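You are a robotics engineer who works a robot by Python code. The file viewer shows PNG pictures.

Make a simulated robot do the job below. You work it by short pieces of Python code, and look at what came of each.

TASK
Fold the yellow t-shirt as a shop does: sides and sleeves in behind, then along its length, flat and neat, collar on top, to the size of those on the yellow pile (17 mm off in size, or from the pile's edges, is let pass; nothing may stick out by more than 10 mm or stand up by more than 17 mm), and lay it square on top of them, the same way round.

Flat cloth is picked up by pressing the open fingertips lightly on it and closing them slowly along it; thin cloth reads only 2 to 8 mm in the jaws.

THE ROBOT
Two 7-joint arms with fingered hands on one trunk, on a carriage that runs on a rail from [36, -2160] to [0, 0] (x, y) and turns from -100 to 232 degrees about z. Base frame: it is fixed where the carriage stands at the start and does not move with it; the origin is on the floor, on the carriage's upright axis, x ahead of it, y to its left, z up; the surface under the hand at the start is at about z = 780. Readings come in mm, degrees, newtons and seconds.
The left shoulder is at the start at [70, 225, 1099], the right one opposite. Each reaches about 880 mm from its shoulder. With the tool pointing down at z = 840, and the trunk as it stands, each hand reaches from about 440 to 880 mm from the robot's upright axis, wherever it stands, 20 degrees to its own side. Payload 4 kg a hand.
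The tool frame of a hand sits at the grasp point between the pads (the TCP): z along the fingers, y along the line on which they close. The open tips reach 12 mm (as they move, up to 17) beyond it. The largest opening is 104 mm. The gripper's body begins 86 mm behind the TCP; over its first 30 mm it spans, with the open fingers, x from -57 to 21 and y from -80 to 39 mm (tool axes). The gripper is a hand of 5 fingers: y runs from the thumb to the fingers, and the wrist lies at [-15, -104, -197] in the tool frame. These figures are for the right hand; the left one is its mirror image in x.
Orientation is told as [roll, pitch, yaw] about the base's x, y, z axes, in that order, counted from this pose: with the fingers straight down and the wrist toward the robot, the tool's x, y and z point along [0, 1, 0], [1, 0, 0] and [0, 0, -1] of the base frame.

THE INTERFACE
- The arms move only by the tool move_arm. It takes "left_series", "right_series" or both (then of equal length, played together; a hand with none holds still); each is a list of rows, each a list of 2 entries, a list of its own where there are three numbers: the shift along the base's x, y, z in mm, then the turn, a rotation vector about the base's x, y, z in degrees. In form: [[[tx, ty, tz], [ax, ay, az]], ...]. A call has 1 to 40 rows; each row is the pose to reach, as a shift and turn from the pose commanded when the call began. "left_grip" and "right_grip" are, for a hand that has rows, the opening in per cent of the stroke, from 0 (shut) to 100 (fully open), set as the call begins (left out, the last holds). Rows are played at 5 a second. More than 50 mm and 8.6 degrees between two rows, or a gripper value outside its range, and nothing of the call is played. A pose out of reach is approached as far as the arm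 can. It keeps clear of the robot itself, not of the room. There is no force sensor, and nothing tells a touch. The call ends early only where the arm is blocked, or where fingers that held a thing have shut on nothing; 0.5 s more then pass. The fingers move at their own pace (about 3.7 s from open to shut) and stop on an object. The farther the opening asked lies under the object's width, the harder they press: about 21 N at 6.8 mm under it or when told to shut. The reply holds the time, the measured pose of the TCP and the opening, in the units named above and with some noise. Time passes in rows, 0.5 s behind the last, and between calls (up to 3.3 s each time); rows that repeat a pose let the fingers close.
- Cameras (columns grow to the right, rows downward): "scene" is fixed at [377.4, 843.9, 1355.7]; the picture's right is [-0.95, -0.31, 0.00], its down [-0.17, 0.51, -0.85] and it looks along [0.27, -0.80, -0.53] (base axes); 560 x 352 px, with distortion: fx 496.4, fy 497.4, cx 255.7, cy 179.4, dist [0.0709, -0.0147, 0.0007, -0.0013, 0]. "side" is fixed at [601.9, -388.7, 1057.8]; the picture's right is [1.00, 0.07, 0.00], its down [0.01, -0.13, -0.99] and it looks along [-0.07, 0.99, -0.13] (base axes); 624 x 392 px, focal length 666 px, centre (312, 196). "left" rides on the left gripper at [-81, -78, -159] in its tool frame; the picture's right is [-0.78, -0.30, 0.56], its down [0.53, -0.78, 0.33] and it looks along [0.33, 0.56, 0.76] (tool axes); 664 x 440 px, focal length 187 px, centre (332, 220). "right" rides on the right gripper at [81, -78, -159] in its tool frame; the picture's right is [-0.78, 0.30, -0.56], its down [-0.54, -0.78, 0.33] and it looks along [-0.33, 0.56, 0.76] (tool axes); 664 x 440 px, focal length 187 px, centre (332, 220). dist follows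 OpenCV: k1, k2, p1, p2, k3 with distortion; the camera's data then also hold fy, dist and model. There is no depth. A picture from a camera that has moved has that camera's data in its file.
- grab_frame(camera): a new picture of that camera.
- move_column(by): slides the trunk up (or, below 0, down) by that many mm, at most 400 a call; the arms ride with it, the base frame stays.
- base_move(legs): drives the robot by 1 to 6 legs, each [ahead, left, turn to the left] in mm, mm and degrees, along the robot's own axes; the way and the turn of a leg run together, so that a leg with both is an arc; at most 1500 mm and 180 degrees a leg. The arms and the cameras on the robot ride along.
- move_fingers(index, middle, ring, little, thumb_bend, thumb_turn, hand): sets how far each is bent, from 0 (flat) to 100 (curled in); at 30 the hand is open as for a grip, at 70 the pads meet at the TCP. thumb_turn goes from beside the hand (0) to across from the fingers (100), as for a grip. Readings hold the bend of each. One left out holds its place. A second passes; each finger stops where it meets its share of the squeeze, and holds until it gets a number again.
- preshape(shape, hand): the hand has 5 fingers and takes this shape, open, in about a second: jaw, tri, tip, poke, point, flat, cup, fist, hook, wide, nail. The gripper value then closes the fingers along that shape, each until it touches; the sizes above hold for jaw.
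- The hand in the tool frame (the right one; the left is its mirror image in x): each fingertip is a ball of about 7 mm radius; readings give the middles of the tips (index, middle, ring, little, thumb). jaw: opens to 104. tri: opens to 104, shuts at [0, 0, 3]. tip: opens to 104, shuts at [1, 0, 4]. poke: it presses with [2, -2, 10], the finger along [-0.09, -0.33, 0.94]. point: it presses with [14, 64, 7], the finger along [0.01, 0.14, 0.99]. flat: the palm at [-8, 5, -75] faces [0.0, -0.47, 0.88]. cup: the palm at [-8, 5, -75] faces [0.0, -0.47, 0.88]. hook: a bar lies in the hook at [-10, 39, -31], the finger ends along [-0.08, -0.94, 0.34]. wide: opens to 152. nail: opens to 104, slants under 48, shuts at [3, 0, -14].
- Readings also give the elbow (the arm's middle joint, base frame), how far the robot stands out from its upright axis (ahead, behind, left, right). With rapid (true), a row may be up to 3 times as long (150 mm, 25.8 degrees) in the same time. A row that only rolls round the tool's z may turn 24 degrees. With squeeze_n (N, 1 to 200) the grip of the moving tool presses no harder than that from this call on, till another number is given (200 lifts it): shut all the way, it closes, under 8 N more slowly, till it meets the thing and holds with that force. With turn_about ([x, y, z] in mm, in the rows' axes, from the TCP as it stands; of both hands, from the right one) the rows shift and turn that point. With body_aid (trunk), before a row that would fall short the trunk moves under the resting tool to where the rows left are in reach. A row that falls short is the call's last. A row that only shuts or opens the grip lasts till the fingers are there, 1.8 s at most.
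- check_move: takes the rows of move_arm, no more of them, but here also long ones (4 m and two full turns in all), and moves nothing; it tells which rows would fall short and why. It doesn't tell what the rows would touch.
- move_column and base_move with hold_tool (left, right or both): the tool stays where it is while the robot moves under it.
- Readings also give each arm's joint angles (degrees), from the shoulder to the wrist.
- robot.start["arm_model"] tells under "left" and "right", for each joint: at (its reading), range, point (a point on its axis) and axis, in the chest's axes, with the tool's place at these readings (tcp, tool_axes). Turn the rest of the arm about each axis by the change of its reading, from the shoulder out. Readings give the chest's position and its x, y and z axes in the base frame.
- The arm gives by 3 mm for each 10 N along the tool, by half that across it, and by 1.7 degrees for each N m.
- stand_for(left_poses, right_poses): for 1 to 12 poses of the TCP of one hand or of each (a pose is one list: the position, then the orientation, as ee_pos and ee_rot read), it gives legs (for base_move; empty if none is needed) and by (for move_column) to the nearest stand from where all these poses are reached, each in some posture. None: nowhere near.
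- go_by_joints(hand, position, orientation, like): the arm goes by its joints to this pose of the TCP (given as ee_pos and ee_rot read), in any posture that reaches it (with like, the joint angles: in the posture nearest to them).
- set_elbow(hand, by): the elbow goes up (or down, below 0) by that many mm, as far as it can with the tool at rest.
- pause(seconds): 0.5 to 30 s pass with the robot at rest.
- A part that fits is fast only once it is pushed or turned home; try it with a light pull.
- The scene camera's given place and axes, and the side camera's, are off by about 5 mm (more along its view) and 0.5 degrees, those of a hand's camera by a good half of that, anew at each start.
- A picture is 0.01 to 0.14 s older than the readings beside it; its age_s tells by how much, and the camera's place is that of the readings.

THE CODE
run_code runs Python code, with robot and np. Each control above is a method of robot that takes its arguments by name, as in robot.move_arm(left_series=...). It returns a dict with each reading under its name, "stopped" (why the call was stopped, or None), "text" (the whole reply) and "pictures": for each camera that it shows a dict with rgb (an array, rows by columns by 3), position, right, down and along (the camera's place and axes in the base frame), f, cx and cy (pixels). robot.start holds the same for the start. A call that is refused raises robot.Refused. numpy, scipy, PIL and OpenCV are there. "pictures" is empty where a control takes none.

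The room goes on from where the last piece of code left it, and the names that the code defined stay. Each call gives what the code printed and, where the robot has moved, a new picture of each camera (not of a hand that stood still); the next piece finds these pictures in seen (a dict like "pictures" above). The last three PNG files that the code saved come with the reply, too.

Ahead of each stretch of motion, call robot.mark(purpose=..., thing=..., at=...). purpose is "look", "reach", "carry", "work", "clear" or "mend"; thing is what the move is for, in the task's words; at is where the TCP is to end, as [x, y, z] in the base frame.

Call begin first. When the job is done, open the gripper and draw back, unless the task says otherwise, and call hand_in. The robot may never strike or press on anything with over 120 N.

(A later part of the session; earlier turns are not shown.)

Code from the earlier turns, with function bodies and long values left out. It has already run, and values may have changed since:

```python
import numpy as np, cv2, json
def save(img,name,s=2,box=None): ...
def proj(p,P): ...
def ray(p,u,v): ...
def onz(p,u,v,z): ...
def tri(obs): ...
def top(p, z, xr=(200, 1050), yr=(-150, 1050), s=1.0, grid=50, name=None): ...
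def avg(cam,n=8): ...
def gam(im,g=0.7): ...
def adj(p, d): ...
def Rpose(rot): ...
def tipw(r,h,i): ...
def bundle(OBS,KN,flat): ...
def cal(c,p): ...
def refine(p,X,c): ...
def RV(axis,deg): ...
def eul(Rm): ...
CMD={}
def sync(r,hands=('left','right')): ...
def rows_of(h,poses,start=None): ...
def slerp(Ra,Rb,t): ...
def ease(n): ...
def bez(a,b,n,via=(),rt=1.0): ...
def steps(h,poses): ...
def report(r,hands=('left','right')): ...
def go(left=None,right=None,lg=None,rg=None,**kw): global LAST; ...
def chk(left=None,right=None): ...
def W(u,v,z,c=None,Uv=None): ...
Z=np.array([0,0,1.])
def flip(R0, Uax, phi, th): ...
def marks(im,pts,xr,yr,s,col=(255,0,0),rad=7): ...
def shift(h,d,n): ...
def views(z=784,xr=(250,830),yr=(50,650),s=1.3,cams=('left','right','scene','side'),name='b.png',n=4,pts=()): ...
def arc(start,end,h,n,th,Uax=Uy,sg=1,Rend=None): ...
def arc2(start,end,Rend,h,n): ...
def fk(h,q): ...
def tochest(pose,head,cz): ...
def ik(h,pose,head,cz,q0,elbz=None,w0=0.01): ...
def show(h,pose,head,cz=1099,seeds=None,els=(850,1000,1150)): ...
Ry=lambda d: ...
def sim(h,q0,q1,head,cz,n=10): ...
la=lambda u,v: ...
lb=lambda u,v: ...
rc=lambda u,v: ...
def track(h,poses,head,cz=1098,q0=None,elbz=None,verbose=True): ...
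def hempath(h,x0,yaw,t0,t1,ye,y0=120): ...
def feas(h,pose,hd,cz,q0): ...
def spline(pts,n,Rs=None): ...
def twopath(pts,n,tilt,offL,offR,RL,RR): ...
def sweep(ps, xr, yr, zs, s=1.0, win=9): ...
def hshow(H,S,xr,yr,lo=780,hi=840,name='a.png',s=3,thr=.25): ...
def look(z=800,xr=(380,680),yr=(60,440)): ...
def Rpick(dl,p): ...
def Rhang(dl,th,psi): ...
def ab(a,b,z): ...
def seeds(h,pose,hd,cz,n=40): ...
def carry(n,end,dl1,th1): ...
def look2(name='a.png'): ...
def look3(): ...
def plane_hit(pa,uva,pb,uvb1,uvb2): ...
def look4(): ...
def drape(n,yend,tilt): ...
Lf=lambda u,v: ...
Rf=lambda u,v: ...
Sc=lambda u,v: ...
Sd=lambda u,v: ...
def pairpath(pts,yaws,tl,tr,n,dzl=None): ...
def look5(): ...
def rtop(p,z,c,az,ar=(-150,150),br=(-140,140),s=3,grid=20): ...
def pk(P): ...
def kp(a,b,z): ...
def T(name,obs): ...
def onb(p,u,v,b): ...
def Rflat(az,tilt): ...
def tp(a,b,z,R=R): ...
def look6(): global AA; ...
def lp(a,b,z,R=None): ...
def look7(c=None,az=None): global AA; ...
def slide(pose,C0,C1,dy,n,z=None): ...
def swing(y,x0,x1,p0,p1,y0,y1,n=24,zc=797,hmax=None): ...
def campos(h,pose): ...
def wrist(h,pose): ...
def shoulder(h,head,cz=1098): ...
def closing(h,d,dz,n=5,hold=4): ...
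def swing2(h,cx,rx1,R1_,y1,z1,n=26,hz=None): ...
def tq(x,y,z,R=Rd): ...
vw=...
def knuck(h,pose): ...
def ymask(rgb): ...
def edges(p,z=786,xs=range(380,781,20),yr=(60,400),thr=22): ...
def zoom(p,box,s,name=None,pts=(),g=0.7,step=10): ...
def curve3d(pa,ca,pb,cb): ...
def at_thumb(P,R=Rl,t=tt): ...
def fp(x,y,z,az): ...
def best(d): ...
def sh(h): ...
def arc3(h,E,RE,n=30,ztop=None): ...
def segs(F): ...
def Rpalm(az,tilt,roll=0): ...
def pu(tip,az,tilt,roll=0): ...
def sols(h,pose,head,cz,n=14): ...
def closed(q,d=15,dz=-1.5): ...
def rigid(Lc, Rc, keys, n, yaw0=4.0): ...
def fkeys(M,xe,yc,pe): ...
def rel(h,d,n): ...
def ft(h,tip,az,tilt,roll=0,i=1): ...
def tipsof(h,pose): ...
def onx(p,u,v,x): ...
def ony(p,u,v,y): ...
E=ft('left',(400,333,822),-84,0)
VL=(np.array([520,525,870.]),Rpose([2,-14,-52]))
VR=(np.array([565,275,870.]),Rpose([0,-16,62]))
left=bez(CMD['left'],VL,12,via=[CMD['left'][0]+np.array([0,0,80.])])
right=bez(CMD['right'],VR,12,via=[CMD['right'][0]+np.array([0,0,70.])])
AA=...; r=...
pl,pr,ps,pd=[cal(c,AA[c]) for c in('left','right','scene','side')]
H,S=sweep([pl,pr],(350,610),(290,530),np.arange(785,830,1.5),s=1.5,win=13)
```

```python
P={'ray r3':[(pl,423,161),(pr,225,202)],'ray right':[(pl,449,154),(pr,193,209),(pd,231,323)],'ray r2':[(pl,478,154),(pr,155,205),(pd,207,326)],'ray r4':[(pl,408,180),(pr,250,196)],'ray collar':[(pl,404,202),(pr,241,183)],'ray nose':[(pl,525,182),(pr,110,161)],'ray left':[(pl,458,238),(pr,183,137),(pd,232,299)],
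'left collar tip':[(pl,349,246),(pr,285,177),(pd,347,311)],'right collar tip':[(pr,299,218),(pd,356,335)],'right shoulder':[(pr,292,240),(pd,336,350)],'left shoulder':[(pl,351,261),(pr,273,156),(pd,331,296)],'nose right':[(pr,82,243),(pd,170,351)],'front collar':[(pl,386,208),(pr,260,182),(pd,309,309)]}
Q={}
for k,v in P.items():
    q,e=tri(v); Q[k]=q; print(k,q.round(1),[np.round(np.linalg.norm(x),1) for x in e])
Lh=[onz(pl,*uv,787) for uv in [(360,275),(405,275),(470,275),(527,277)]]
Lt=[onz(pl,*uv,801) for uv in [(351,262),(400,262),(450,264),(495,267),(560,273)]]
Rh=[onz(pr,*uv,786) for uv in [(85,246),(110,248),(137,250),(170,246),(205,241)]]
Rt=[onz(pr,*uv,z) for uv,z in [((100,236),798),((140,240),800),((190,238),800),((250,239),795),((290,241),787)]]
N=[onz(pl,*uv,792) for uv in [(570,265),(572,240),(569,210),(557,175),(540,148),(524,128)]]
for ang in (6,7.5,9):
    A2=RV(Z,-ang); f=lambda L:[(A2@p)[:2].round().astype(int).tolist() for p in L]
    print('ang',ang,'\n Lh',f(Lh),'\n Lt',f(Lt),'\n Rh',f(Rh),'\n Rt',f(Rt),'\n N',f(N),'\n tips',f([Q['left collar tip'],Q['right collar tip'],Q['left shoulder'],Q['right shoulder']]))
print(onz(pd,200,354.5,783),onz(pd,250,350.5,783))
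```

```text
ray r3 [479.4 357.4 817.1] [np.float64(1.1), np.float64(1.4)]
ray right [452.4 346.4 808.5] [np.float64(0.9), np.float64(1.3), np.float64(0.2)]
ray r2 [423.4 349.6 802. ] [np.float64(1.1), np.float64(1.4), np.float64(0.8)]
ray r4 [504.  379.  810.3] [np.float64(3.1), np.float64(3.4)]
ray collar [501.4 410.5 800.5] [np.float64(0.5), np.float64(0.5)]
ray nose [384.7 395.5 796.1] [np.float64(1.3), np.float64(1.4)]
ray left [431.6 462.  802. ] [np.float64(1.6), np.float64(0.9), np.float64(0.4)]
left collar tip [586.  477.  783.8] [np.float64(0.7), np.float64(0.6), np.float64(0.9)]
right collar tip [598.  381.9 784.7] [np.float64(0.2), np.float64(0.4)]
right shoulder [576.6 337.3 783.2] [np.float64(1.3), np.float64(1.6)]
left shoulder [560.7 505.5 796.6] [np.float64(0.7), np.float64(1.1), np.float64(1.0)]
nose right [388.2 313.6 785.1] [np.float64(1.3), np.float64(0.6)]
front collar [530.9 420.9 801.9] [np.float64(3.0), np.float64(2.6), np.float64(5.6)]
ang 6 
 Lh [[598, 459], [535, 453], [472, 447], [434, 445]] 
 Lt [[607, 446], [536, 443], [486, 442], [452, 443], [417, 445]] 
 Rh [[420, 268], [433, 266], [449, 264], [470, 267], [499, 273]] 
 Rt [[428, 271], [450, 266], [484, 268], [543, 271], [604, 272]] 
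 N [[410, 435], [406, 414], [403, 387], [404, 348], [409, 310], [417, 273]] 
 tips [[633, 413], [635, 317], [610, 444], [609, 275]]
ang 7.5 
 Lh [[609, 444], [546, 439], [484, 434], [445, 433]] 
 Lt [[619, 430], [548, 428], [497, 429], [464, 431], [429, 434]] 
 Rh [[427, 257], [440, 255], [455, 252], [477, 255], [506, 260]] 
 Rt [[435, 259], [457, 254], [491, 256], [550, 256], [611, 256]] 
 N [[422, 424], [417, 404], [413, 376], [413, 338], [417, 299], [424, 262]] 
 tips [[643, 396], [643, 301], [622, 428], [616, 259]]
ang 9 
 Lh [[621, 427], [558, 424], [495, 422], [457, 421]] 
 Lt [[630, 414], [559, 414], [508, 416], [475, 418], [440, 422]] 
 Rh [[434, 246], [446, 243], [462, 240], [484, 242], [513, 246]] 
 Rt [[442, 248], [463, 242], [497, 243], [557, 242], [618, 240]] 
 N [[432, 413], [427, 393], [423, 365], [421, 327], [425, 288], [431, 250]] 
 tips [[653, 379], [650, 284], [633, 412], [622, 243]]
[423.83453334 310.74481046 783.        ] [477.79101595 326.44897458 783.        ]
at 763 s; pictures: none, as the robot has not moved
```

```python
for h in ('left','right'):
    o=track(h,[CMD[h]]*6,np.linspace(17.9,-7,6),cz=1171,verbose=False); print(h,[(round(e,1),el.round().astype(int).tolist()) for q,e,el in o])
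    o2=track(h,[CMD[h]],-7,cz=1085,q0=o[-1][0])
    print(round(np.linalg.norm(o2[0][2]-np.array([602,-389,1058]))))
robot.mark(purpose='reach',thing='left hem edge of the folded yellow t-shirt',at=[475,595,738])
r=robot.base_move(legs=[[0,0,-24.9]],hold_tool='both'); print(r['text'][:900])
r=robot.move_column(by=-85,hold_tool='both'); LAST=r; report(r); sync(r); print(r['robot x, y, heading'])
```

```text
left [(np.float64(0.0), [150, 500, 1020]), (np.float64(0.0), [146, 510, 1016]), (np.float64(0.0), [141, 519, 1018]), (np.float64(0.0), [138, 526, 1027]), (np.float64(0.0), [136, 532, 1040]), (np.float64(0.0), [138, 526, 1040])]
0 [520 525 870] hd -7 [-10  72  27  74 114 -79 -69] err 0.0 marg 35 5 el [138 538 985]
1039
right [(np.float64(0.0), [447, -184, 1032]), (np.float64(0.0), [430, -180, 1035]), (np.float64(0.0), [412, -175, 1039]), (np.float64(0.0), [393, -169, 1043]), (np.float64(0.0), [372, -160, 1047]), (np.float64(0.0), [349, -148, 1050])]
0 [565 275 870] hd -7 [ 75 -16 -79  60  64 -43   8] err 0.0 marg 6 1 el [ 365 -156 1006]
337
clock: 767.9
left_ee_pos: [518.5, 526.9, 869.8]
left_ee_rot: [2.0, -14.3, -51.9]
left_opening: 96.0
left_shape: flat
left_bend: [1.0, 0.0, 0.0, 1.0, 70.0, 0.0]
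left_fingertips: [[-12.6, 95.8, -24.7], [11.3, 106.2, -18.9], [33.2, 98.5, -24.0], [54.9, 74.9, -35.8], [-39.9, 57.2, -47.0]]
left_joint angles: [-11.4, 72.3, 13.0, 69.2, 123.8, -68.9, -81.7]
left_elbow: [134.0, 538.0, 1069.0]
right_ee_pos: [564.1, 278.2, 870.4]
right_ee_rot: [-0.3, -16.4, 62.4]
right_opening: 0.0
right_shape: flat
right_bend: [0.0, 0.0, 0.0, 0.0, 70.0, 0.0]
right_fingertips: [[11.6, 95.4, -23.7], [-11.2, 106.2, -19.7], [-32.7, 97.6, -24.1], [-54.8, 75.9, -36.2], [41.7, 55.9, -47.1]]
right_joint angles: [67.9, -17.2, -84.4, 54.8, 62.1, -34.2, 4.3]
right_elbow: [351.0, -147.0, 1052.0]
trunk travel left (down, up): [-665.0, 275.0]
robot x, y, heading: [0.6, -1.2, -6.8]
stands out: [610.0, 230.0, 760.0, 2380.0]
chest
t 769.8 stopped None chest z 1086.9
left [518.6 526.7 870.6] [2.0, -14.3, -52.0] err [-1.4  1.7  0.6] [-0.2 -0.2 -0. ] open 96.0 bend [1.0, 0.0, 0.0, 0.0, 70.0, 0.0]
   tips [[561.5, 450.0, 917.8], [587.4, 455.9, 915.5], [599.0, 476.3, 919.3], [513.1, 466.3, 928.9]] joints [-18.5, 76.6, 27.7, 73.8, 122.9, -74.1, -72.8] elbow [130.0, 547.0, 1015.0]
right [564.4 278.1 871. ] [-0.3, -16.4, 62.4] err [-0.6  3.1  1. ] [ 0.2 -0.4  0.3] open 0.0 bend [0.0, 0.0, 0.0, 0.0, 70.0, 0.0]
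   tips [[593.3, 358.7, 920.6], [618.8, 358.3, 919.9], [633.5, 339.9, 921.8], [545.9, 333.3, 931.8]] joints [75.5, -16.2, -80.1, 60.3, 64.1, -41.9, 8.1] elbow [366.0, -155.0, 1010.0]
[0.6, -1.2, -6.8]
at 770 s; pictures: scene, right, side
```

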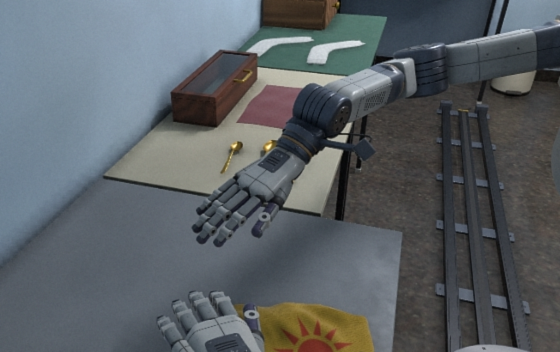

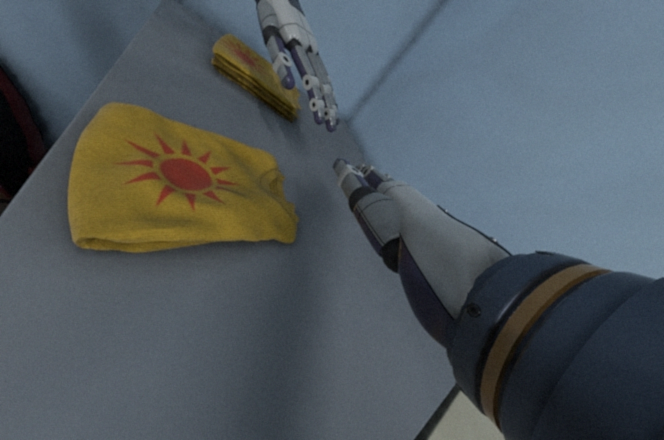

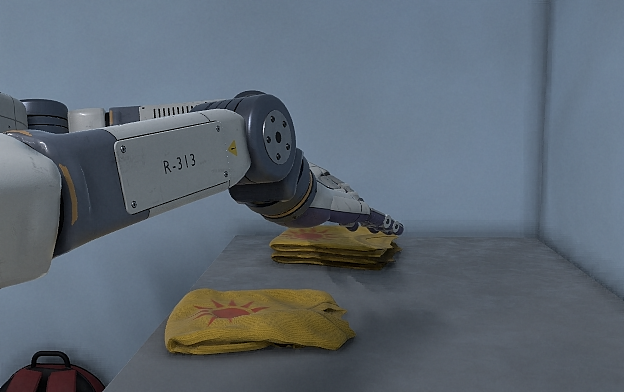

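```python
tests=[('right','anchor hump',ft('right',(528,430,794),80,0)),('right','anchor hump 65',ft('right',(535,430,794),65,0)),('right','belt',ft('right',(530,502,820),62,2)),('right','belt50',ft('right',(530,502,820),50,2)),('right','edge anchor',ft('right',(378,450,794),80,0)),('right','edge anchor 65',ft('right',(385,450,794),65,5)),('right','edge anchor 50',ft('right',(385,430,794),50,15)),
('left','tuck start',ft('left',(533,535,789),-50,8)),('left','tuck start45',ft('left',(533,535,789),-45,8)),('left','tuck out',ft('left',(630,505,792),-45,3))]
for h,n,p in tests:
    print(h,n,[(hd,)+(lambda q,e,el:(round(e,1),int(q[1]),int(q[3])))(*ik(h,p,hd,1087,np.array(LAST[h+'_joint angles']))) for hd in (-7,0,6,12)])
for n in (0,1,2,3,4,5,6): r=robot.check_move(right_series=rows_of('right',[tests[n][2]])); print(tests[n][1],r['text'].split('\n')[0][:260])
```

```text
right anchor hump [(-7, np.float64(9.7), -22, 43), (0, np.float64(0.0), -16, 49), (6, np.float64(0.0), -6, 58), (12, np.float64(0.0), 2, 66)]
right anchor hump 65 [(-7, np.float64(3.1), -22, 52), (0, np.float64(0.0), -15, 60), (6, np.float64(0.0), -9, 67), (12, np.float64(0.0), -2, 74)]
right belt [(-7, np.float64(60.5), -22, 58), (0, np.float64(24.7), -22, 54), (6, np.float64(0.0), -22, 53), (12, np.float64(0.0), -15, 61)]
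right belt50 [(-7, np.float64(74.0), -22, 62), (0, np.float64(41.0), -22, 59), (6, np.float64(13.1), -22, 56), (12, np.float64(0.0), -19, 59)]
right edge anchor [(-7, np.float64(0.0), -18, 71), (0, np.float64(0.0), -12, 77), (6, np.float64(0.0), -6, 82), (12, np.float64(0.0), -1, 87)]
right edge anchor 65 [(-7, np.float64(0.0), -22, 76), (0, np.float64(0.0), -16, 81), (6, np.float64(0.0), -11, 85), (12, np.float64(0.0), -6, 90)]
right edge anchor 50 [(-7, np.float64(20.5), -22, 84), (0, np.float64(0.9), -22, 83), (6, np.float64(0.0), -18, 87), (12, np.float64(0.0), -13, 91)]
left tuck start [(-7, np.float64(0.0), 64, 46), (0, np.float64(0.0), 59, 44), (6, np.float64(0.0), 52, 40), (12, np.float64(0.0), 45, 34)]
left tuck start45 [(-7, np.float64(0.0), 63, 55), (0, np.float64(0.0), 60, 54), (6, np.float64(0.0), 54, 51), (12, np.float64(0.0), 47, 46)]
left tuck out [(-7, np.float64(0.0), 57, 40), (0, np.float64(0.0), 50, 35), (6, np.float64(0.0), 42, 26), (12, np.float64(1.7), 34, 7)]
anchor hump right hand would fall short: row 1 (row 1: the arm would meet the robot's body; short by 73.0 mm and 9.0 degrees; the last pose is in reach with the trunk moved by -150.0 mm; with body_aid the robot looks for a place from which the rows are in reach)
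anchor hump 65 right hand would fall short: row 1 (row 1: the arm would meet the robot's body; short by 68.0 mm and 5.0 degrees; the last pose is in reach with the trunk moved by -150.0 mm; with body_aid the robot looks for a place from which the rows are in reach)
belt right hand would fall short: row 1 (row 1: the arm would meet the robot's body; short by 155.0 mm and 7.0 degrees; no clear posture reaches the last pose from here; with body_aid the robot looks for a place from which the rows are in reach)
belt50 right hand would fall short: row 1 (row 1: the arm would meet the robot's body; short by 168.0 mm and 12.0 degrees; no clear posture reaches the last pose from here; with body_aid the robot looks for a place from which the rows are in reach)
edge anchor right hand would fall short: row 1 (row 1: the arm would meet the robot's body; short by 45.0 mm and 4.0 degrees; the last pose is in reach with the trunk moved by -100.0 mm; with body_aid the robot looks for a place from which the rows are in reach)
edge anchor 65 right hand would fall short: row 1 (row 1: the arm would meet the robot's body; short by 106.0 mm and 3.0 degrees; no clear posture reaches the last pose from here; with body_aid the robot looks for a place from which the rows are in reach)
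edge anchor 50 right hand would fall short: row 1 (row 1: the arm would meet the robot's body; short by 142.0 mm and 6.0 degrees; no clear posture reaches the last pose from here; with body_aid the robot looks for a place from which the rows are in reach)
at 770 s; pictures: scene, side
```

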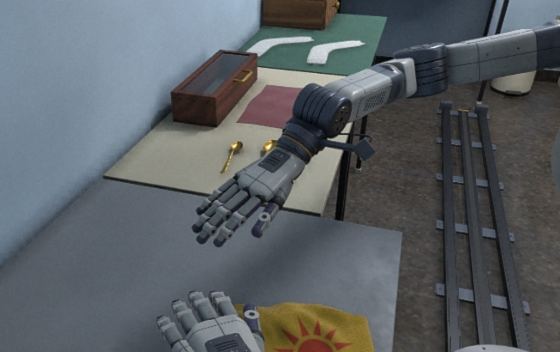

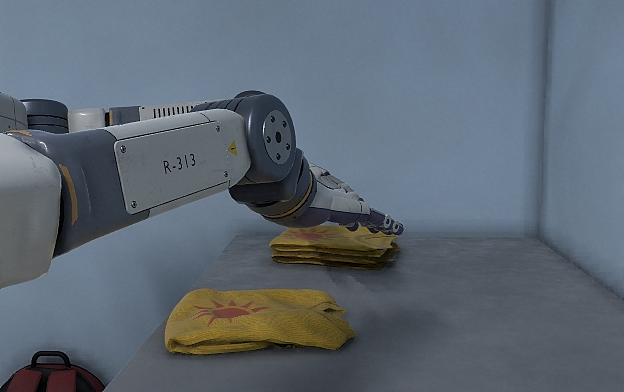

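```python
def P6(p): return [float(v) for v in p[0]]+[float(v) for v in eul(p[1])]
Lp=[ft('left',(533,535,789),-45,8),ft('left',(600,500,792),-45,3),pu((338,430,772),15,0),pu((345,430,700),15,-20)]
Rp=[ft('right',(528,430,794),80,0),ft('right',(530,503,820),68,2),ft('right',(378,450,794),80,0),ft('right',(378,450,860),80,0)]
r=robot.stand_for(left_poses=[P6(p) for p in Lp],right_poses=[P6(p) for p in Rp]); print(r['text'])
for hd in (10,14,18,22):
    print(hd,[round(np.linalg.norm(wrist('left',p)-shoulder('left',hd,1087))) for p in Lp],[(lambda q,e,el:(round(float(e),1),int(q[1]),int(q[3])))(*ik('right',p,hd,1087,np.array(LAST['right_joint angles']))) for p in Rp])
```

```text
legs: [[0.0, 0.0, 15.0]]
by: -100.0
10 [618, 637, 395, 556] [(0.0, 0, 64), (0.0, -15, 56), (0.0, -3, 85), (0.0, -2, 92)]
14 [626, 646, 397, 559] [(0.0, 5, 69), (0.0, -10, 61), (0.0, 0, 88), (0.0, 0, 95)]
18 [634, 656, 400, 562] [(0.0, 10, 73), (0.0, -5, 67), (0.0, 3, 92), (0.0, 4, 99)]
22 [644, 668, 404, 566] [(0.0, 15, 78), (0.0, 0, 71), (0.0, 7, 95), (0.0, 8, 102)]
at 770 s; pictures: scene, side
```

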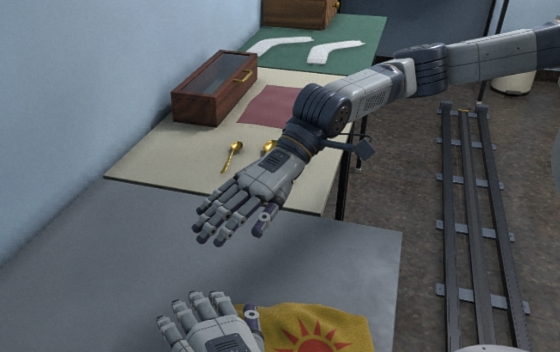

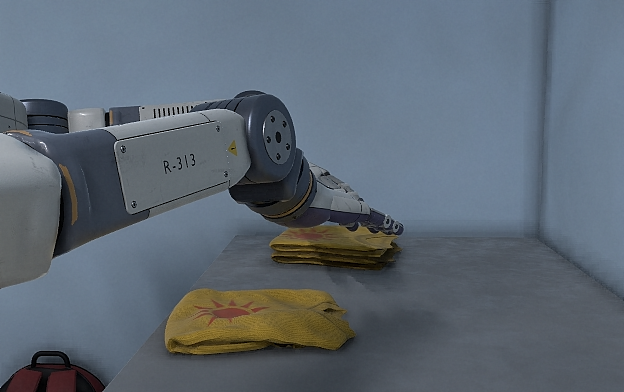

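```python
r=robot.base_move(legs=[[0,0,23]],hold_tool='both'); LAST=r; sync(r); report(r); print(r['robot x, y, heading'])
for p in Rp: r=robot.check_move(right_series=rows_of('right',[p])); print(r['text'].split('\n')[0][:260])
for p in Lp[:2]: r=robot.check_move(left_series=rows_of('left',[p])); print(r['text'].split('\n')[0][:260])
```

```text
t 770.9 stopped None chest z 1086.9
left [518.5 527.4 870.4] [1.9, -14.3, -51.7] err [0. 0. 0.] [0. 0. 0.] open 96.0 bend [1.0, 0.0, 0.0, 0.0, 70.0, 0.0]
   tips [[561.8, 450.9, 917.6], [587.7, 457.0, 915.3], [599.2, 477.4, 919.0], [513.3, 467.1, 928.8]] joints [-10.7, 81.2, 13.9, 73.1, 129.0, -70.2, -75.0] elbow [126.0, 553.0, 1037.0]
right [564.  278.5 870.1] [-0.3, -16.4, 62.6] err [0. 0. 0.] [0. 0. 0.] open 0.0 bend [0.0, 0.0, 0.0, 0.0, 70.0, 0.0]
   tips [[592.6, 359.2, 919.7], [618.2, 358.9, 919.0], [632.9, 340.6, 920.9], [545.3, 333.7, 930.9]] joints [75.3, -13.4, -79.9, 63.0, 62.5, -42.3, 10.2] elbow [375.0, -159.0, 1007.0]
[-2.0, 0.5, -4.7]
right hand would fall short: row 1 (row 1: the arm would meet the robot's body; short by 39.0 mm and 5.0 degrees; the last pose is in reach with the trunk moved by -100.0 mm; with body_aid the robot looks for a place from which the rows are in reach)
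right hand would fall short: row 1 (row 1: the arm would meet the robot's body; short by 122.0 mm and 7.0 degrees; no clear posture reaches the last pose from here; with body_aid the robot looks for a place from which the rows are in reach)
every row is in reach
every row is in reach
every row is in reach
every row is in reach
at 771 s; pictures: scene, side
```

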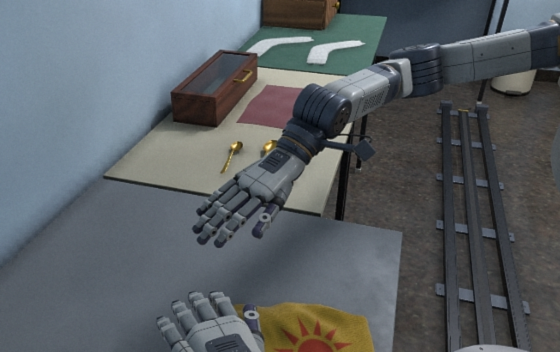

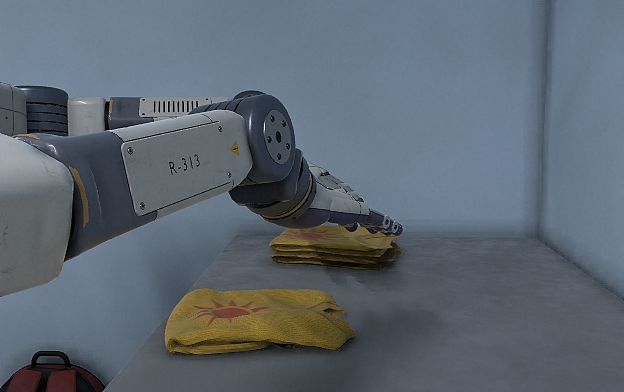

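```python
r=robot.base_move(legs=[[0,0,21]],hold_tool='right'); LAST=r; sync(r); report(r); print(r['robot x, y, heading'])
for p in Rp: r=robot.check_move(right_series=rows_of('right',[p])); print(r['text'].split('\n')[0][:260])
for p in Lp[:2]: r=robot.check_move(left_series=rows_of('left',[p])); print(r['text'].split('\n')[0][:260])
```

```text
t 774.4 stopped None chest z 1087.2
left [297.3 677.3 870.4] [2.0, -14.3, -30.9] err [0. 0. 0.] [0. 0. 0.] open 96.0 bend [1.0, 0.0, 0.0, 0.0, 70.0, 0.0]
   tips [[364.9, 621.2, 917.6], [387.0, 636.0, 915.3], [390.5, 659.2, 919.1], [313.9, 619.0, 928.7]] joints [-10.6, 81.2, 13.9, 73.1, 129.0, -70.1, -75.0] elbow [-78.0, 562.0, 1036.9]
right [565.  276.9 869.8] [-0.4, -16.6, 62.4] err [0. 0. 0.] [0. 0. 0.] open 0.0 bend [0.0, 0.0, 0.0, 0.0, 70.0, 0.0]
   tips [[593.8, 357.4, 919.7], [619.3, 357.0, 919.1], [633.9, 338.6, 921.0], [546.4, 332.0, 930.6]] joints [72.8, 16.5, -76.7, 88.2, 48.6, -48.8, 30.3] elbow [457.0, -183.0, 994.0]
[-2.6, -2.8, 16.2]
every row is in reach
every row is in reach
every row is in reach
every row is in reach
every row is in reach
every row is in reach
at 774 s; pictures: scene, left, side
```

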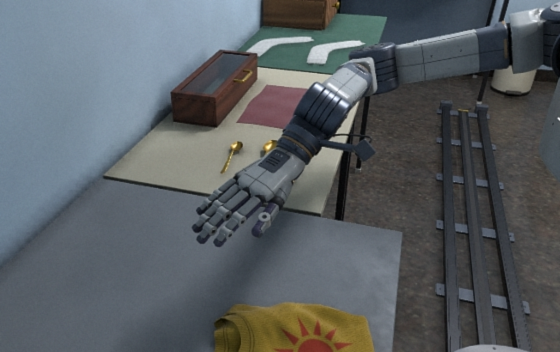

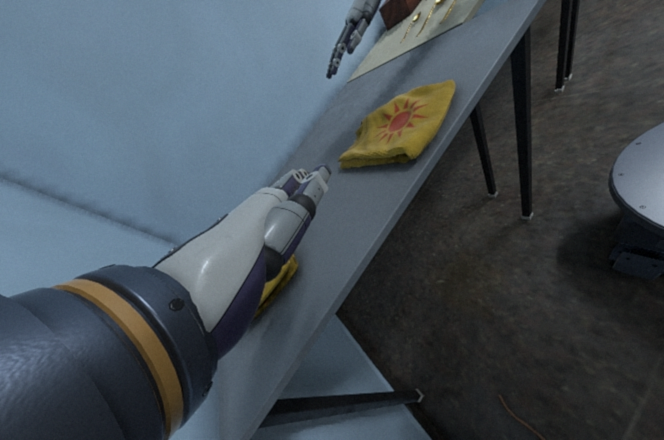

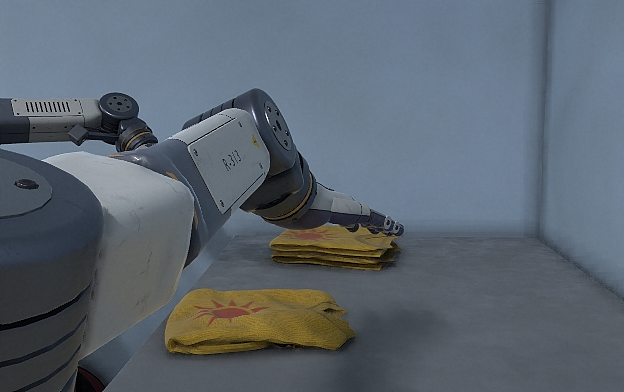

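```python
A0=dict(AA); A1={k:avg(k,4) for k in ('left','right')}
for nm,uv in (('left collar tip',(285,177)),('ray right',(193,209)),('right shoulder',(292,240))): print(nm,uv,proj(cal('right',A1['right']),Q[nm]).round(1))
zoom(cal('right',A1['right']),(55,90,310,260),4,'b.png',pts=list(Q.values()))
e8=np.array([np.cos(np.radians(8)),np.sin(np.radians(8)),0]); n8=np.array([e8[1],-e8[0],0])
HE=np.array([524,514.5,0])   # left hem edge at the middle fingertip
def lt(d,z,az=-45,tilt=8,de=0): return ft('left',HE+n8*d+e8*de+Z*z,az,tilt)
T0=lt(-20,787.5)
left=bez(CMD['left'],T0,17,via=[np.array([400,650,850.]),T0[0]+np.array([0,5,45.])],rt=0.8)
E=ft('right',(522,421,835),85,0)
right=bez(CMD['right'],E,10,via=[E[0]+np.array([10,-20,50.])])+[ft('right',(522,y,z),85,0) for y,z in ((421,824),(422,815),(423,808),(424,803),(425,799),(425.5,796.5),(426,795))]
print(tipsof('left',T0),wrist('left',T0))
o=track('right',right[1::2],16.2,cz=1087,verbose=False); print([round(np.linalg.norm(e-np.array([602,-389,1058]))) for _,_,e in o])
r=chk(left,right)
if 'every row is in reach' in r['text']:
    robot.mark(purpose='reach',thing='left hem edge of the folded yellow t-shirt',at=[float(v) for v in T0[0].round()])
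    r=go(left,right)
    AA={k:avg(k,3) for k in ('left','right','scene')}
    zoom(AA['left'],(270,70,450,220),6,'c.png',g=0.55)
```

```text
left collar tip (285, 177) [285.3 176.9]
ray right (193, 209) [194.3 209.7]
right shoulder (292, 240) [291.2 241.4]
[[497.  524.6 790.5]
 [521.2 534.3 787.5]
 [530.1 556.4 790.4]
 [526.4 588.8 794.6]
 [443.7 536.8 796.7]] [340.8502115  719.19717126 881.5026431 ]
[267, 279, 289, 295, 304, 313, 321, 327]
every row is in reach
left fingertips at the last pose, as now bent (base frame): [[496.0, 525.0, 790.0], [521.0, 533.0, 788.0], [530.0, 555.0, 790.0], [528.0, 589.0, 795.0], [445.0, 536.0, 797.0]]
right fingertips at the last pose, as now bent (base frame): [[497.0, 417.0, 796.0], [521.0, 426.0, 798.0], [542.0, 415.0, 797.0], [562.0, 388.0, 797.0], [464.0, 374.0, 797.0]]
["left joints allow a turn about the tool's z of: [20.0, -60.0]", "right joints allow a turn about the tool's z of: [0.0, 0.0]"]
t 778.3 stopped None chest z 1087.8
left [447.3 590.5 733.5] [0.0, -20.6, -44.9] err [-0.6 -0.4  0.1] [-0.1 -0.1  0.1] open 96.0 bend [1.0, 0.0, 0.0, 0.0, 70.0, 0.0]
   tips [[495.8, 524.4, 790.3], [521.0, 533.0, 788.6], [530.1, 554.9, 790.6], [445.3, 536.1, 797.6]] joints [39.5, 48.0, -21.2, 45.9, 108.0, -80.0, -89.2] elbow [92.0, 519.0, 920.0]
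right [502.3 344.1 730.7] [0.0, -28.9, 85.0] err [-0.7  0.2  2.1] [ 0.4 -0.  -0. ] open 0.0 bend [0.0, 0.0, 0.0, 0.0, 70.0, 0.0]
   tips [[497.5, 417.4, 798.5], [520.7, 426.3, 799.3], [541.5, 414.1, 800.3], [464.1, 374.5, 799.8]] joints [63.8, 8.9, -91.8, 69.8, 90.9, -11.1, -25.2] elbow [431.0, -144.0, 938.0]
at 778 s; pictures: scene, right, left, side, b.png, c.png
```

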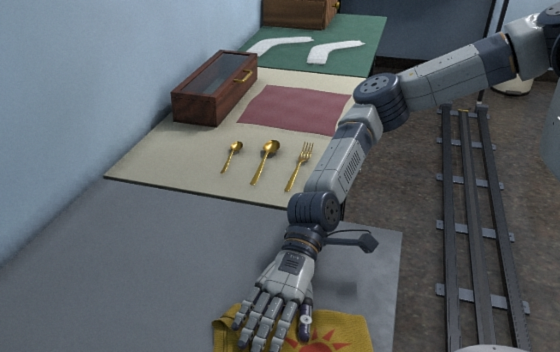

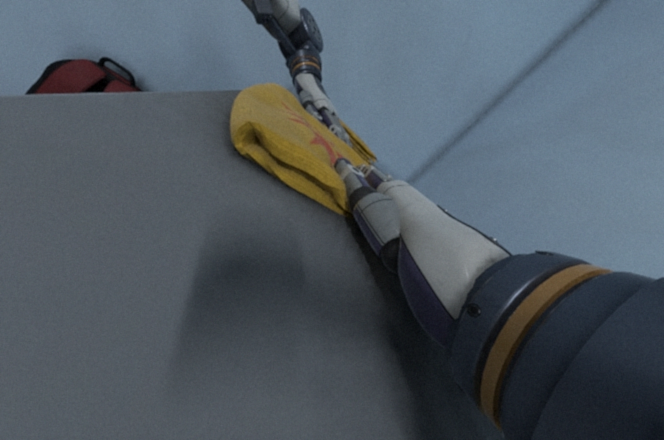

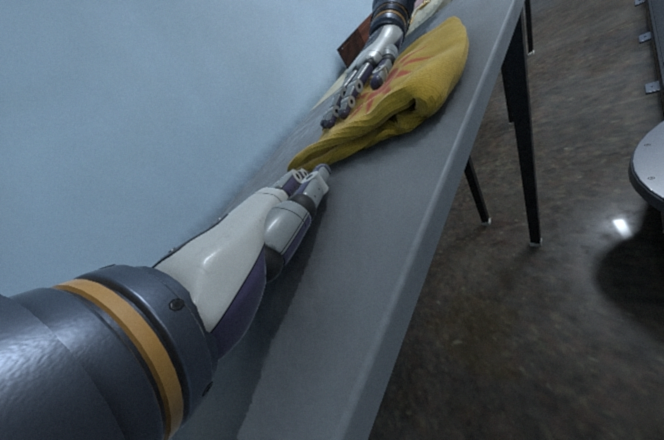

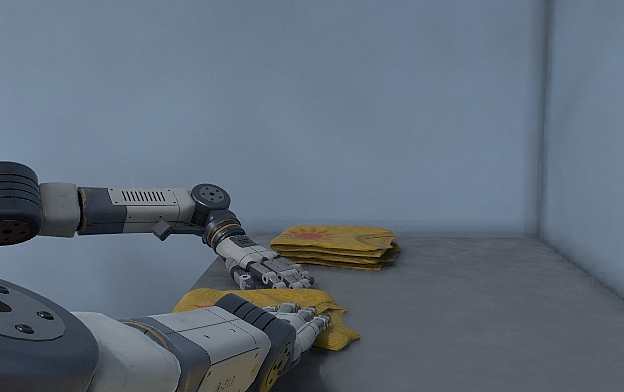

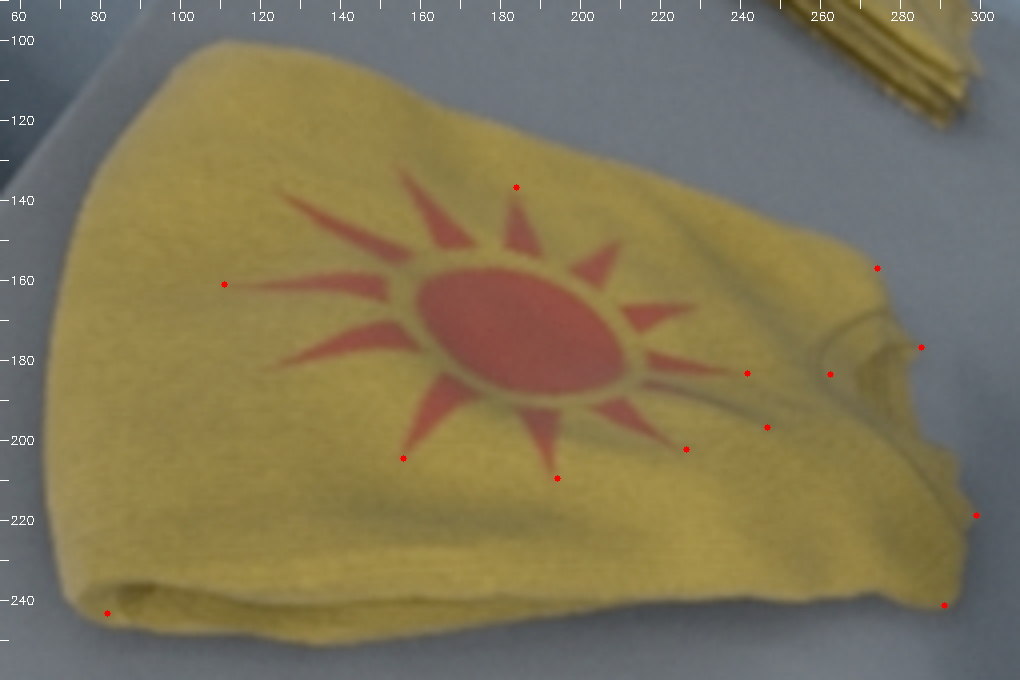

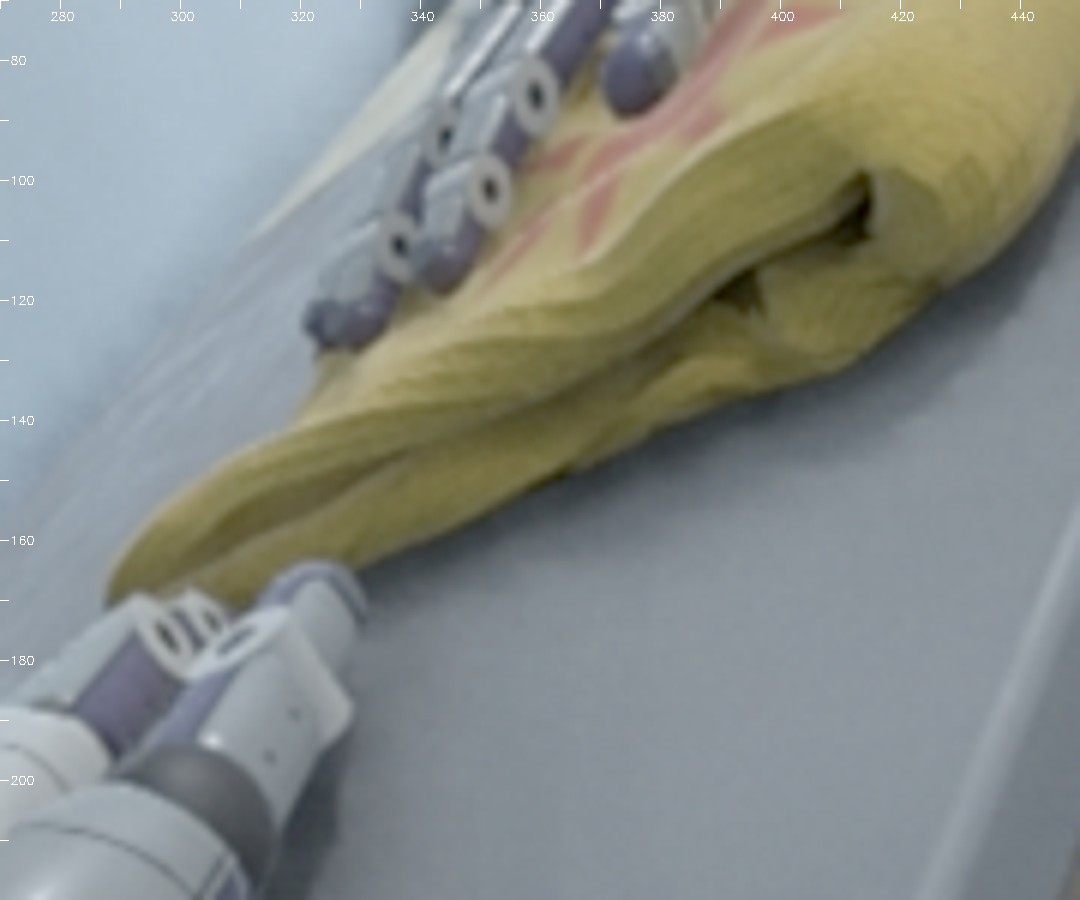

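```python
robot.mark(purpose='work',thing='tuck in the left hem edge of the folded yellow t-shirt',at=[470,550,730])
pp=[(-14,787.7,-46,8),(-8,787.7,-47.5,8),(-2,788,-49,8),(4,788,-50.5,8),(10,789,-52,8),(15,791,-53,7.5),(19,794.5,-54,7),(22,798.5,-55,6),(25,802,-55,5),(29,803,-55,4),(33,801,-55,3),(36,797,-55,2.5),(38,793.5,-55,2),(38.5,791.5,-55,2),(38.5,790.5,-55,2)]
left=[lt(d,z,az,t,de=3) for d,z,az,t in pp]; left+=[left[-1]]*6
right=[ft('right',(522,426,max(793.5,795-0.3*i)),85,0) for i in range(1,len(left)+1)]
print(tipsof('left',left[-1]))
r=chk(left,right)
if 'every row is in reach' in r['text']:
    r=go(left,right)
    AA={k:avg(k,3) for k in ('left','right','scene','side')}
    zoom(AA['left'],(270,70,480,240),6,'c.png',g=0.55); zoom(AA['right'],(215,50,420,225),6,'b.png',g=0.55); zoom(AA['side'],(150,240,390,375),5,'a.png',g=0.6)
```

```text
[[506.6 471.7 792.4]
 [532.3 476.8 790.5]
 [544.7 497.3 792.4]
 [546.6 530.  793.9]
 [456.  493.2 793.7]]
every row is in reach
left fingertips at the last pose, as now bent (base frame): [[506.0, 472.0, 792.0], [532.0, 476.0, 791.0], [544.0, 496.0, 792.0], [548.0, 529.0, 794.0], [458.0, 493.0, 795.0]]
right fingertips at the last pose, as now bent (base frame): [[497.0, 417.0, 796.0], [521.0, 426.0, 796.0], [542.0, 415.0, 796.0], [562.0, 388.0, 796.0], [465.0, 375.0, 796.0]]
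["left joints allow a turn about the tool's z of: [10.0, -240.0]", "right joints allow a turn about the tool's z of: [0.0, 0.0]"]
t 783.0 stopped None chest z 1087.8
left [472.9 539.9 728.2] [-0.1, -26.7, -54.9] err [-0.6 -0.3  1.1] [-0.2 -0.   0.1] open 96.0 bend [1.0, 0.0, 0.0, 0.0, 70.0, 0.0]
   tips [[505.5, 471.7, 793.3], [530.9, 476.1, 794.6], [544.5, 495.8, 793.8], [457.5, 492.5, 796.0]] joints [45.3, 40.5, -22.2, 36.7, 108.0, -88.1, -97.8] elbow [137.0, 498.0, 916.0]
right [502.  344.1 729.8] [-0.1, -29.0, 85.1] err [-1.   0.2  2.7] [ 0.5 -0.1  0.1] open 0.0 bend [0.0, 1.0, 1.0, 0.0, 71.0, 0.0]
   tips [[495.6, 416.9, 797.5], [520.4, 425.5, 798.1], [540.8, 414.2, 798.0], [468.4, 375.2, 798.7]] joints [63.6, 8.9, -91.7, 69.7, 91.1, -11.1, -25.8] elbow [430.0, -144.0, 936.0]
at 784 s; pictures: scene, left, side, c.png, b.png, a.png
```

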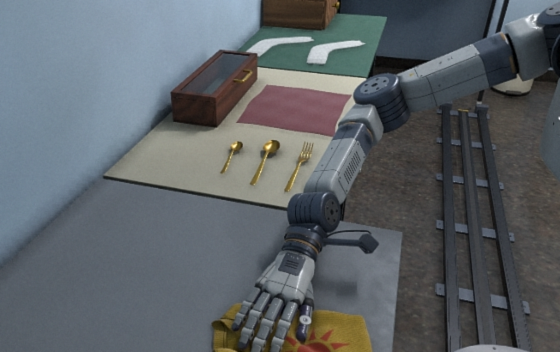

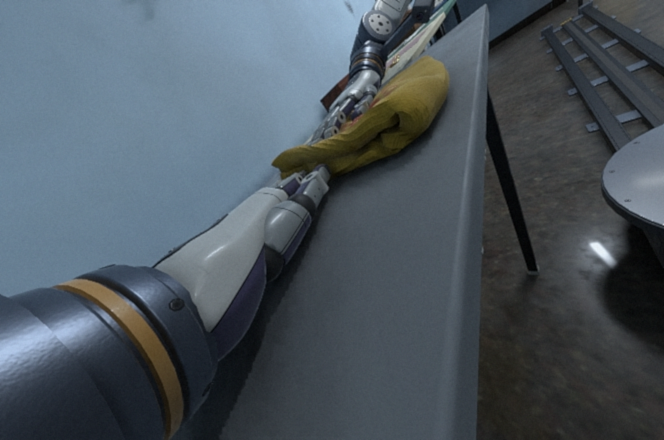

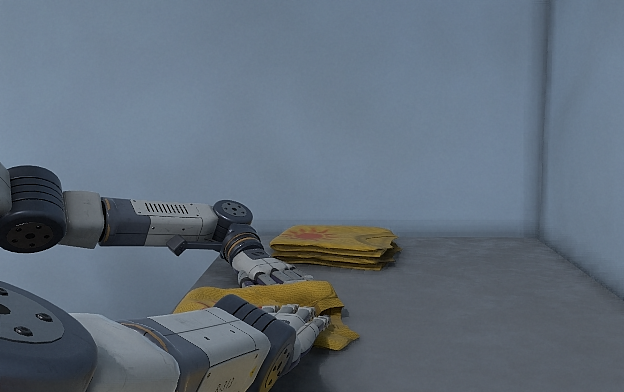

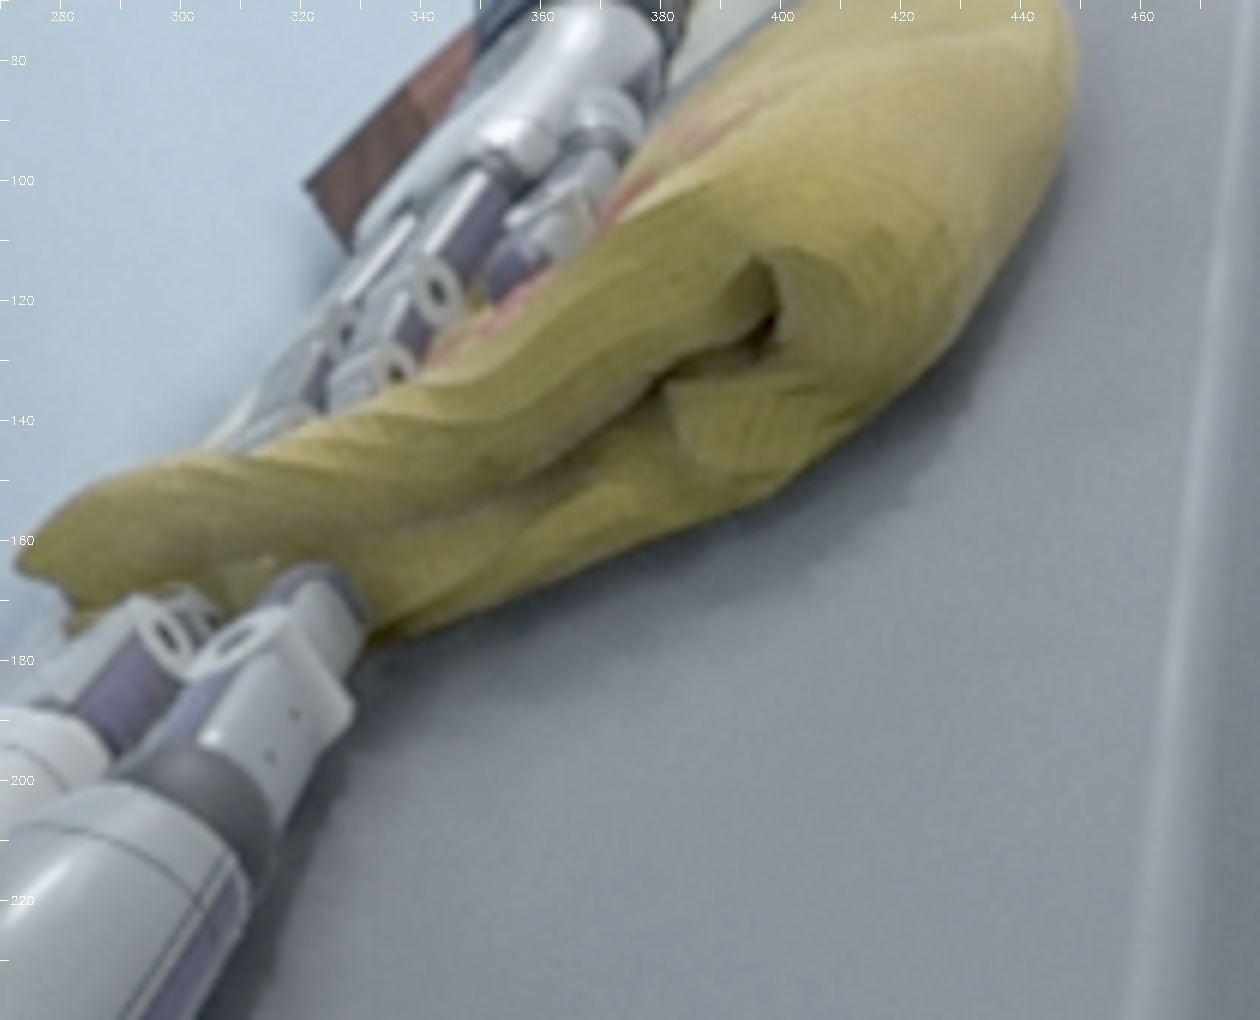

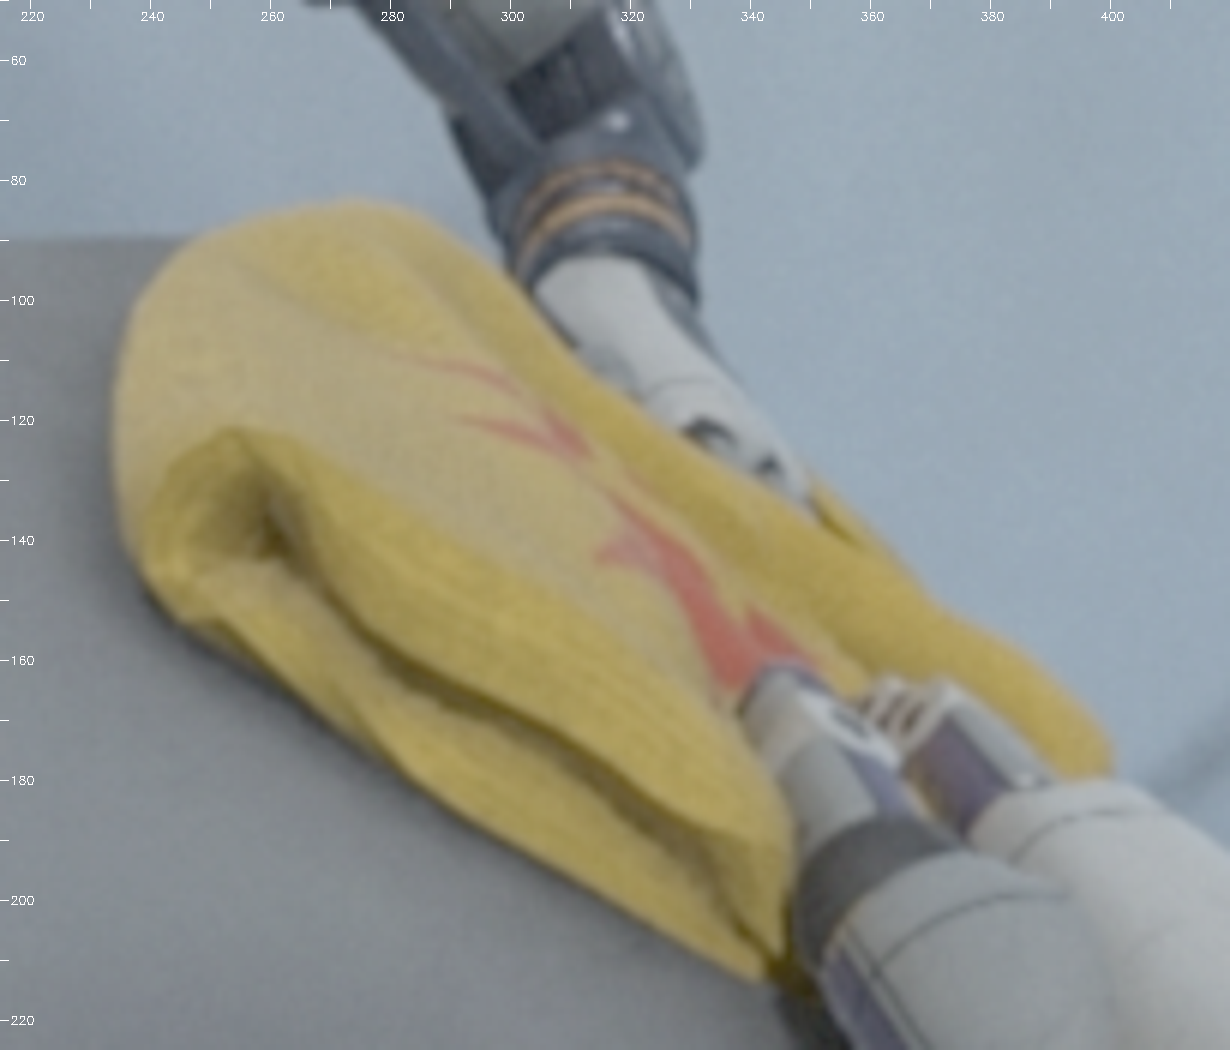

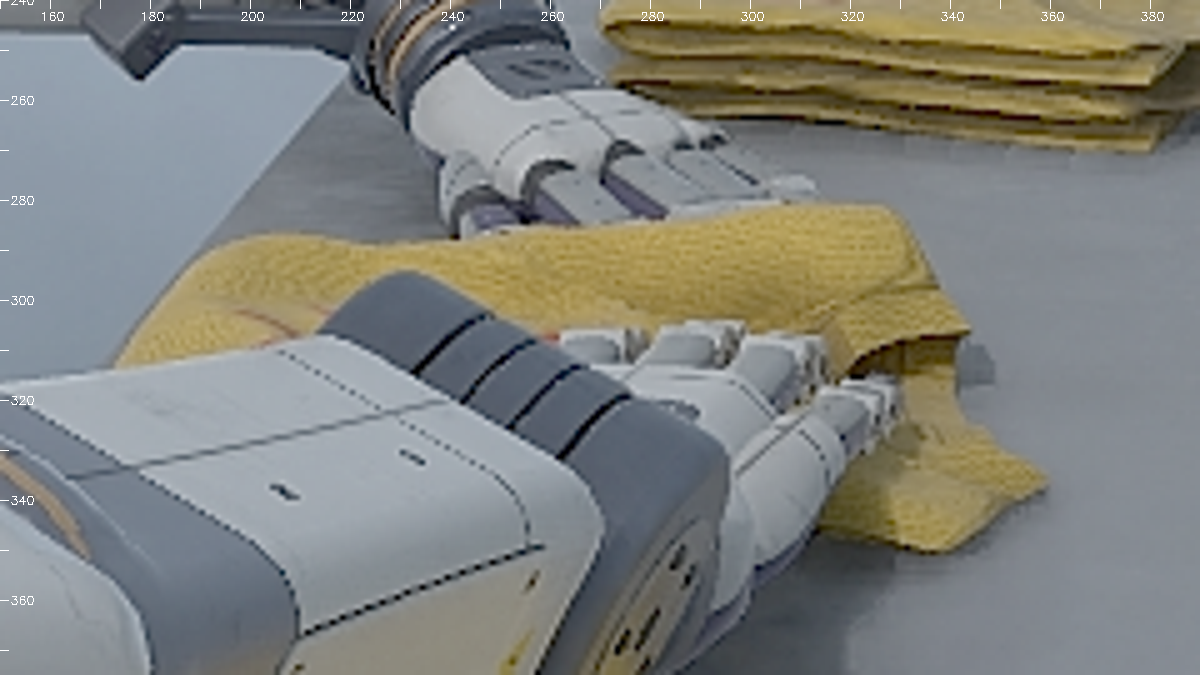

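```python
pl,pr,ps,pd=[cal(c,AA[c]) for c in('left','right','scene','side')]
print('shoulder',tri([(pl,273,164),(pd,330,285)]),tri([(pl,273,164),(pd,330,285),(pr,399,174)]))
print('collar tip',onz(pd,344,306,795))
print('hem low',[(RV(Z,-8)@onz(pl,*uv,783))[:2].round() for uv in [(335,178),(360,167),(395,153)]])
print('right hem low',[(RV(Z,-8)@onz(pr,*uv,783))[:2].round() for uv in [(250,156),(285,186),(315,201),(342,214)]])
for z in (815,822,829): print(z,[onz(pd,*uv,z).round() for uv in [(260,286),(285,284),(310,281)]],[onz(pl,*uv,z).round() for uv in [(345,134),(320,140),(297,147)]])
```

```text
shoulder (array([562.91569092, 457.75070366, 825.59139701]), [array([0.4, 0.2]), array([ 0.1, -0.5])]) (array([562.25303611, 458.43508456, 826.01343589]), [array([0.1, 0.1]), array([-0.4, -0.9]), array([-0.2,  0.8])])
collar tip [581.09713945 463.48088884 795.        ]
hem low [array([518., 418.]), array([487., 422.]), array([454., 429.])]
right hem low [array([437., 255.]), array([459., 244.]), array([481., 246.]), array([506., 250.])]
815 [array([466., 483., 815.]), array([499., 495., 815.]), array([532., 513., 815.])] [array([405., 501., 815.]), array([467., 458., 815.]), array([622., 355., 815.])]
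822 [array([470., 458., 822.]), array([502., 470., 822.]), array([534., 487., 822.])] [array([379., 537., 822.]), array([420., 507., 822.]), array([524., 439., 822.])]
829 [array([474., 433., 829.]), array([505., 444., 829.]), array([536., 461., 829.])] [array([352., 572., 829.]), array([373., 557., 829.]), array([425., 522., 829.])]
at 784 s; pictures: none, as the robot has not moved
```

```python
ax=np.array([np.cos(np.radians(-55)),np.sin(np.radians(-55)),0]); tip0=HE+n8*38.5+e8*3
L1=[ft('left',tip0-ax*b+Z*z,az,t) for b,z,az,t in ((0,795,-55,3),(2,800,-55,4),(8,803,-54,5),(18,805,-52,6),(32,807,-49,7),(48,812,-46,8))]
VL=(np.array([470,560,880.]),Rpose([2,-12,-50]))
left=L1+bez(L1[-1],VL,8,via=[L1[-1][0]+np.array([-15,20,50.])])
right=[CMD['right']]*14
r=chk(left,None)
if 'every row is in reach' in r['text']:
    robot.mark(purpose='clear',thing='left hem edge of the folded yellow t-shirt',at=[470,560,880])
    r=go(left,None)
    AA={k:avg(k,4) for k in ('left','right','scene','side')}
    zoom(AA['left'],(310,90,560,290),5,'c.png',g=0.6); zoom(AA['side'],(150,240,390,375),5,'a.png',g=0.6)
```

```text
every row is in reach
left fingertips at the last pose, as now bent (base frame): [[517.0, 483.0, 923.0], [541.0, 490.0, 922.0], [552.0, 511.0, 925.0], [553.0, 544.0, 934.0], [467.0, 498.0, 936.0]]
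["left joints allow a turn about the tool's z of: [50.0, -240.0]"]
t 787.4 stopped None chest z 1086.2
left [469.6 559.8 880.7] [2.0, -12.3, -49.9] err [-0.4 -0.2  0.7] [-0.2 -0.2  0.1] open 0.0 bend [0.0, 1.0, 0.0, 0.0, 70.0, 0.0]
   tips [[516.6, 484.3, 923.9], [541.3, 491.0, 922.1], [552.9, 511.1, 926.3], [467.6, 497.7, 937.4]] joints [53.0, 53.4, -27.8, 63.9, 102.0, -86.0, -67.6] elbow [102.0, 542.0, 974.0]
at 787 s; pictures: scene, left, side, c.png, a.png
```

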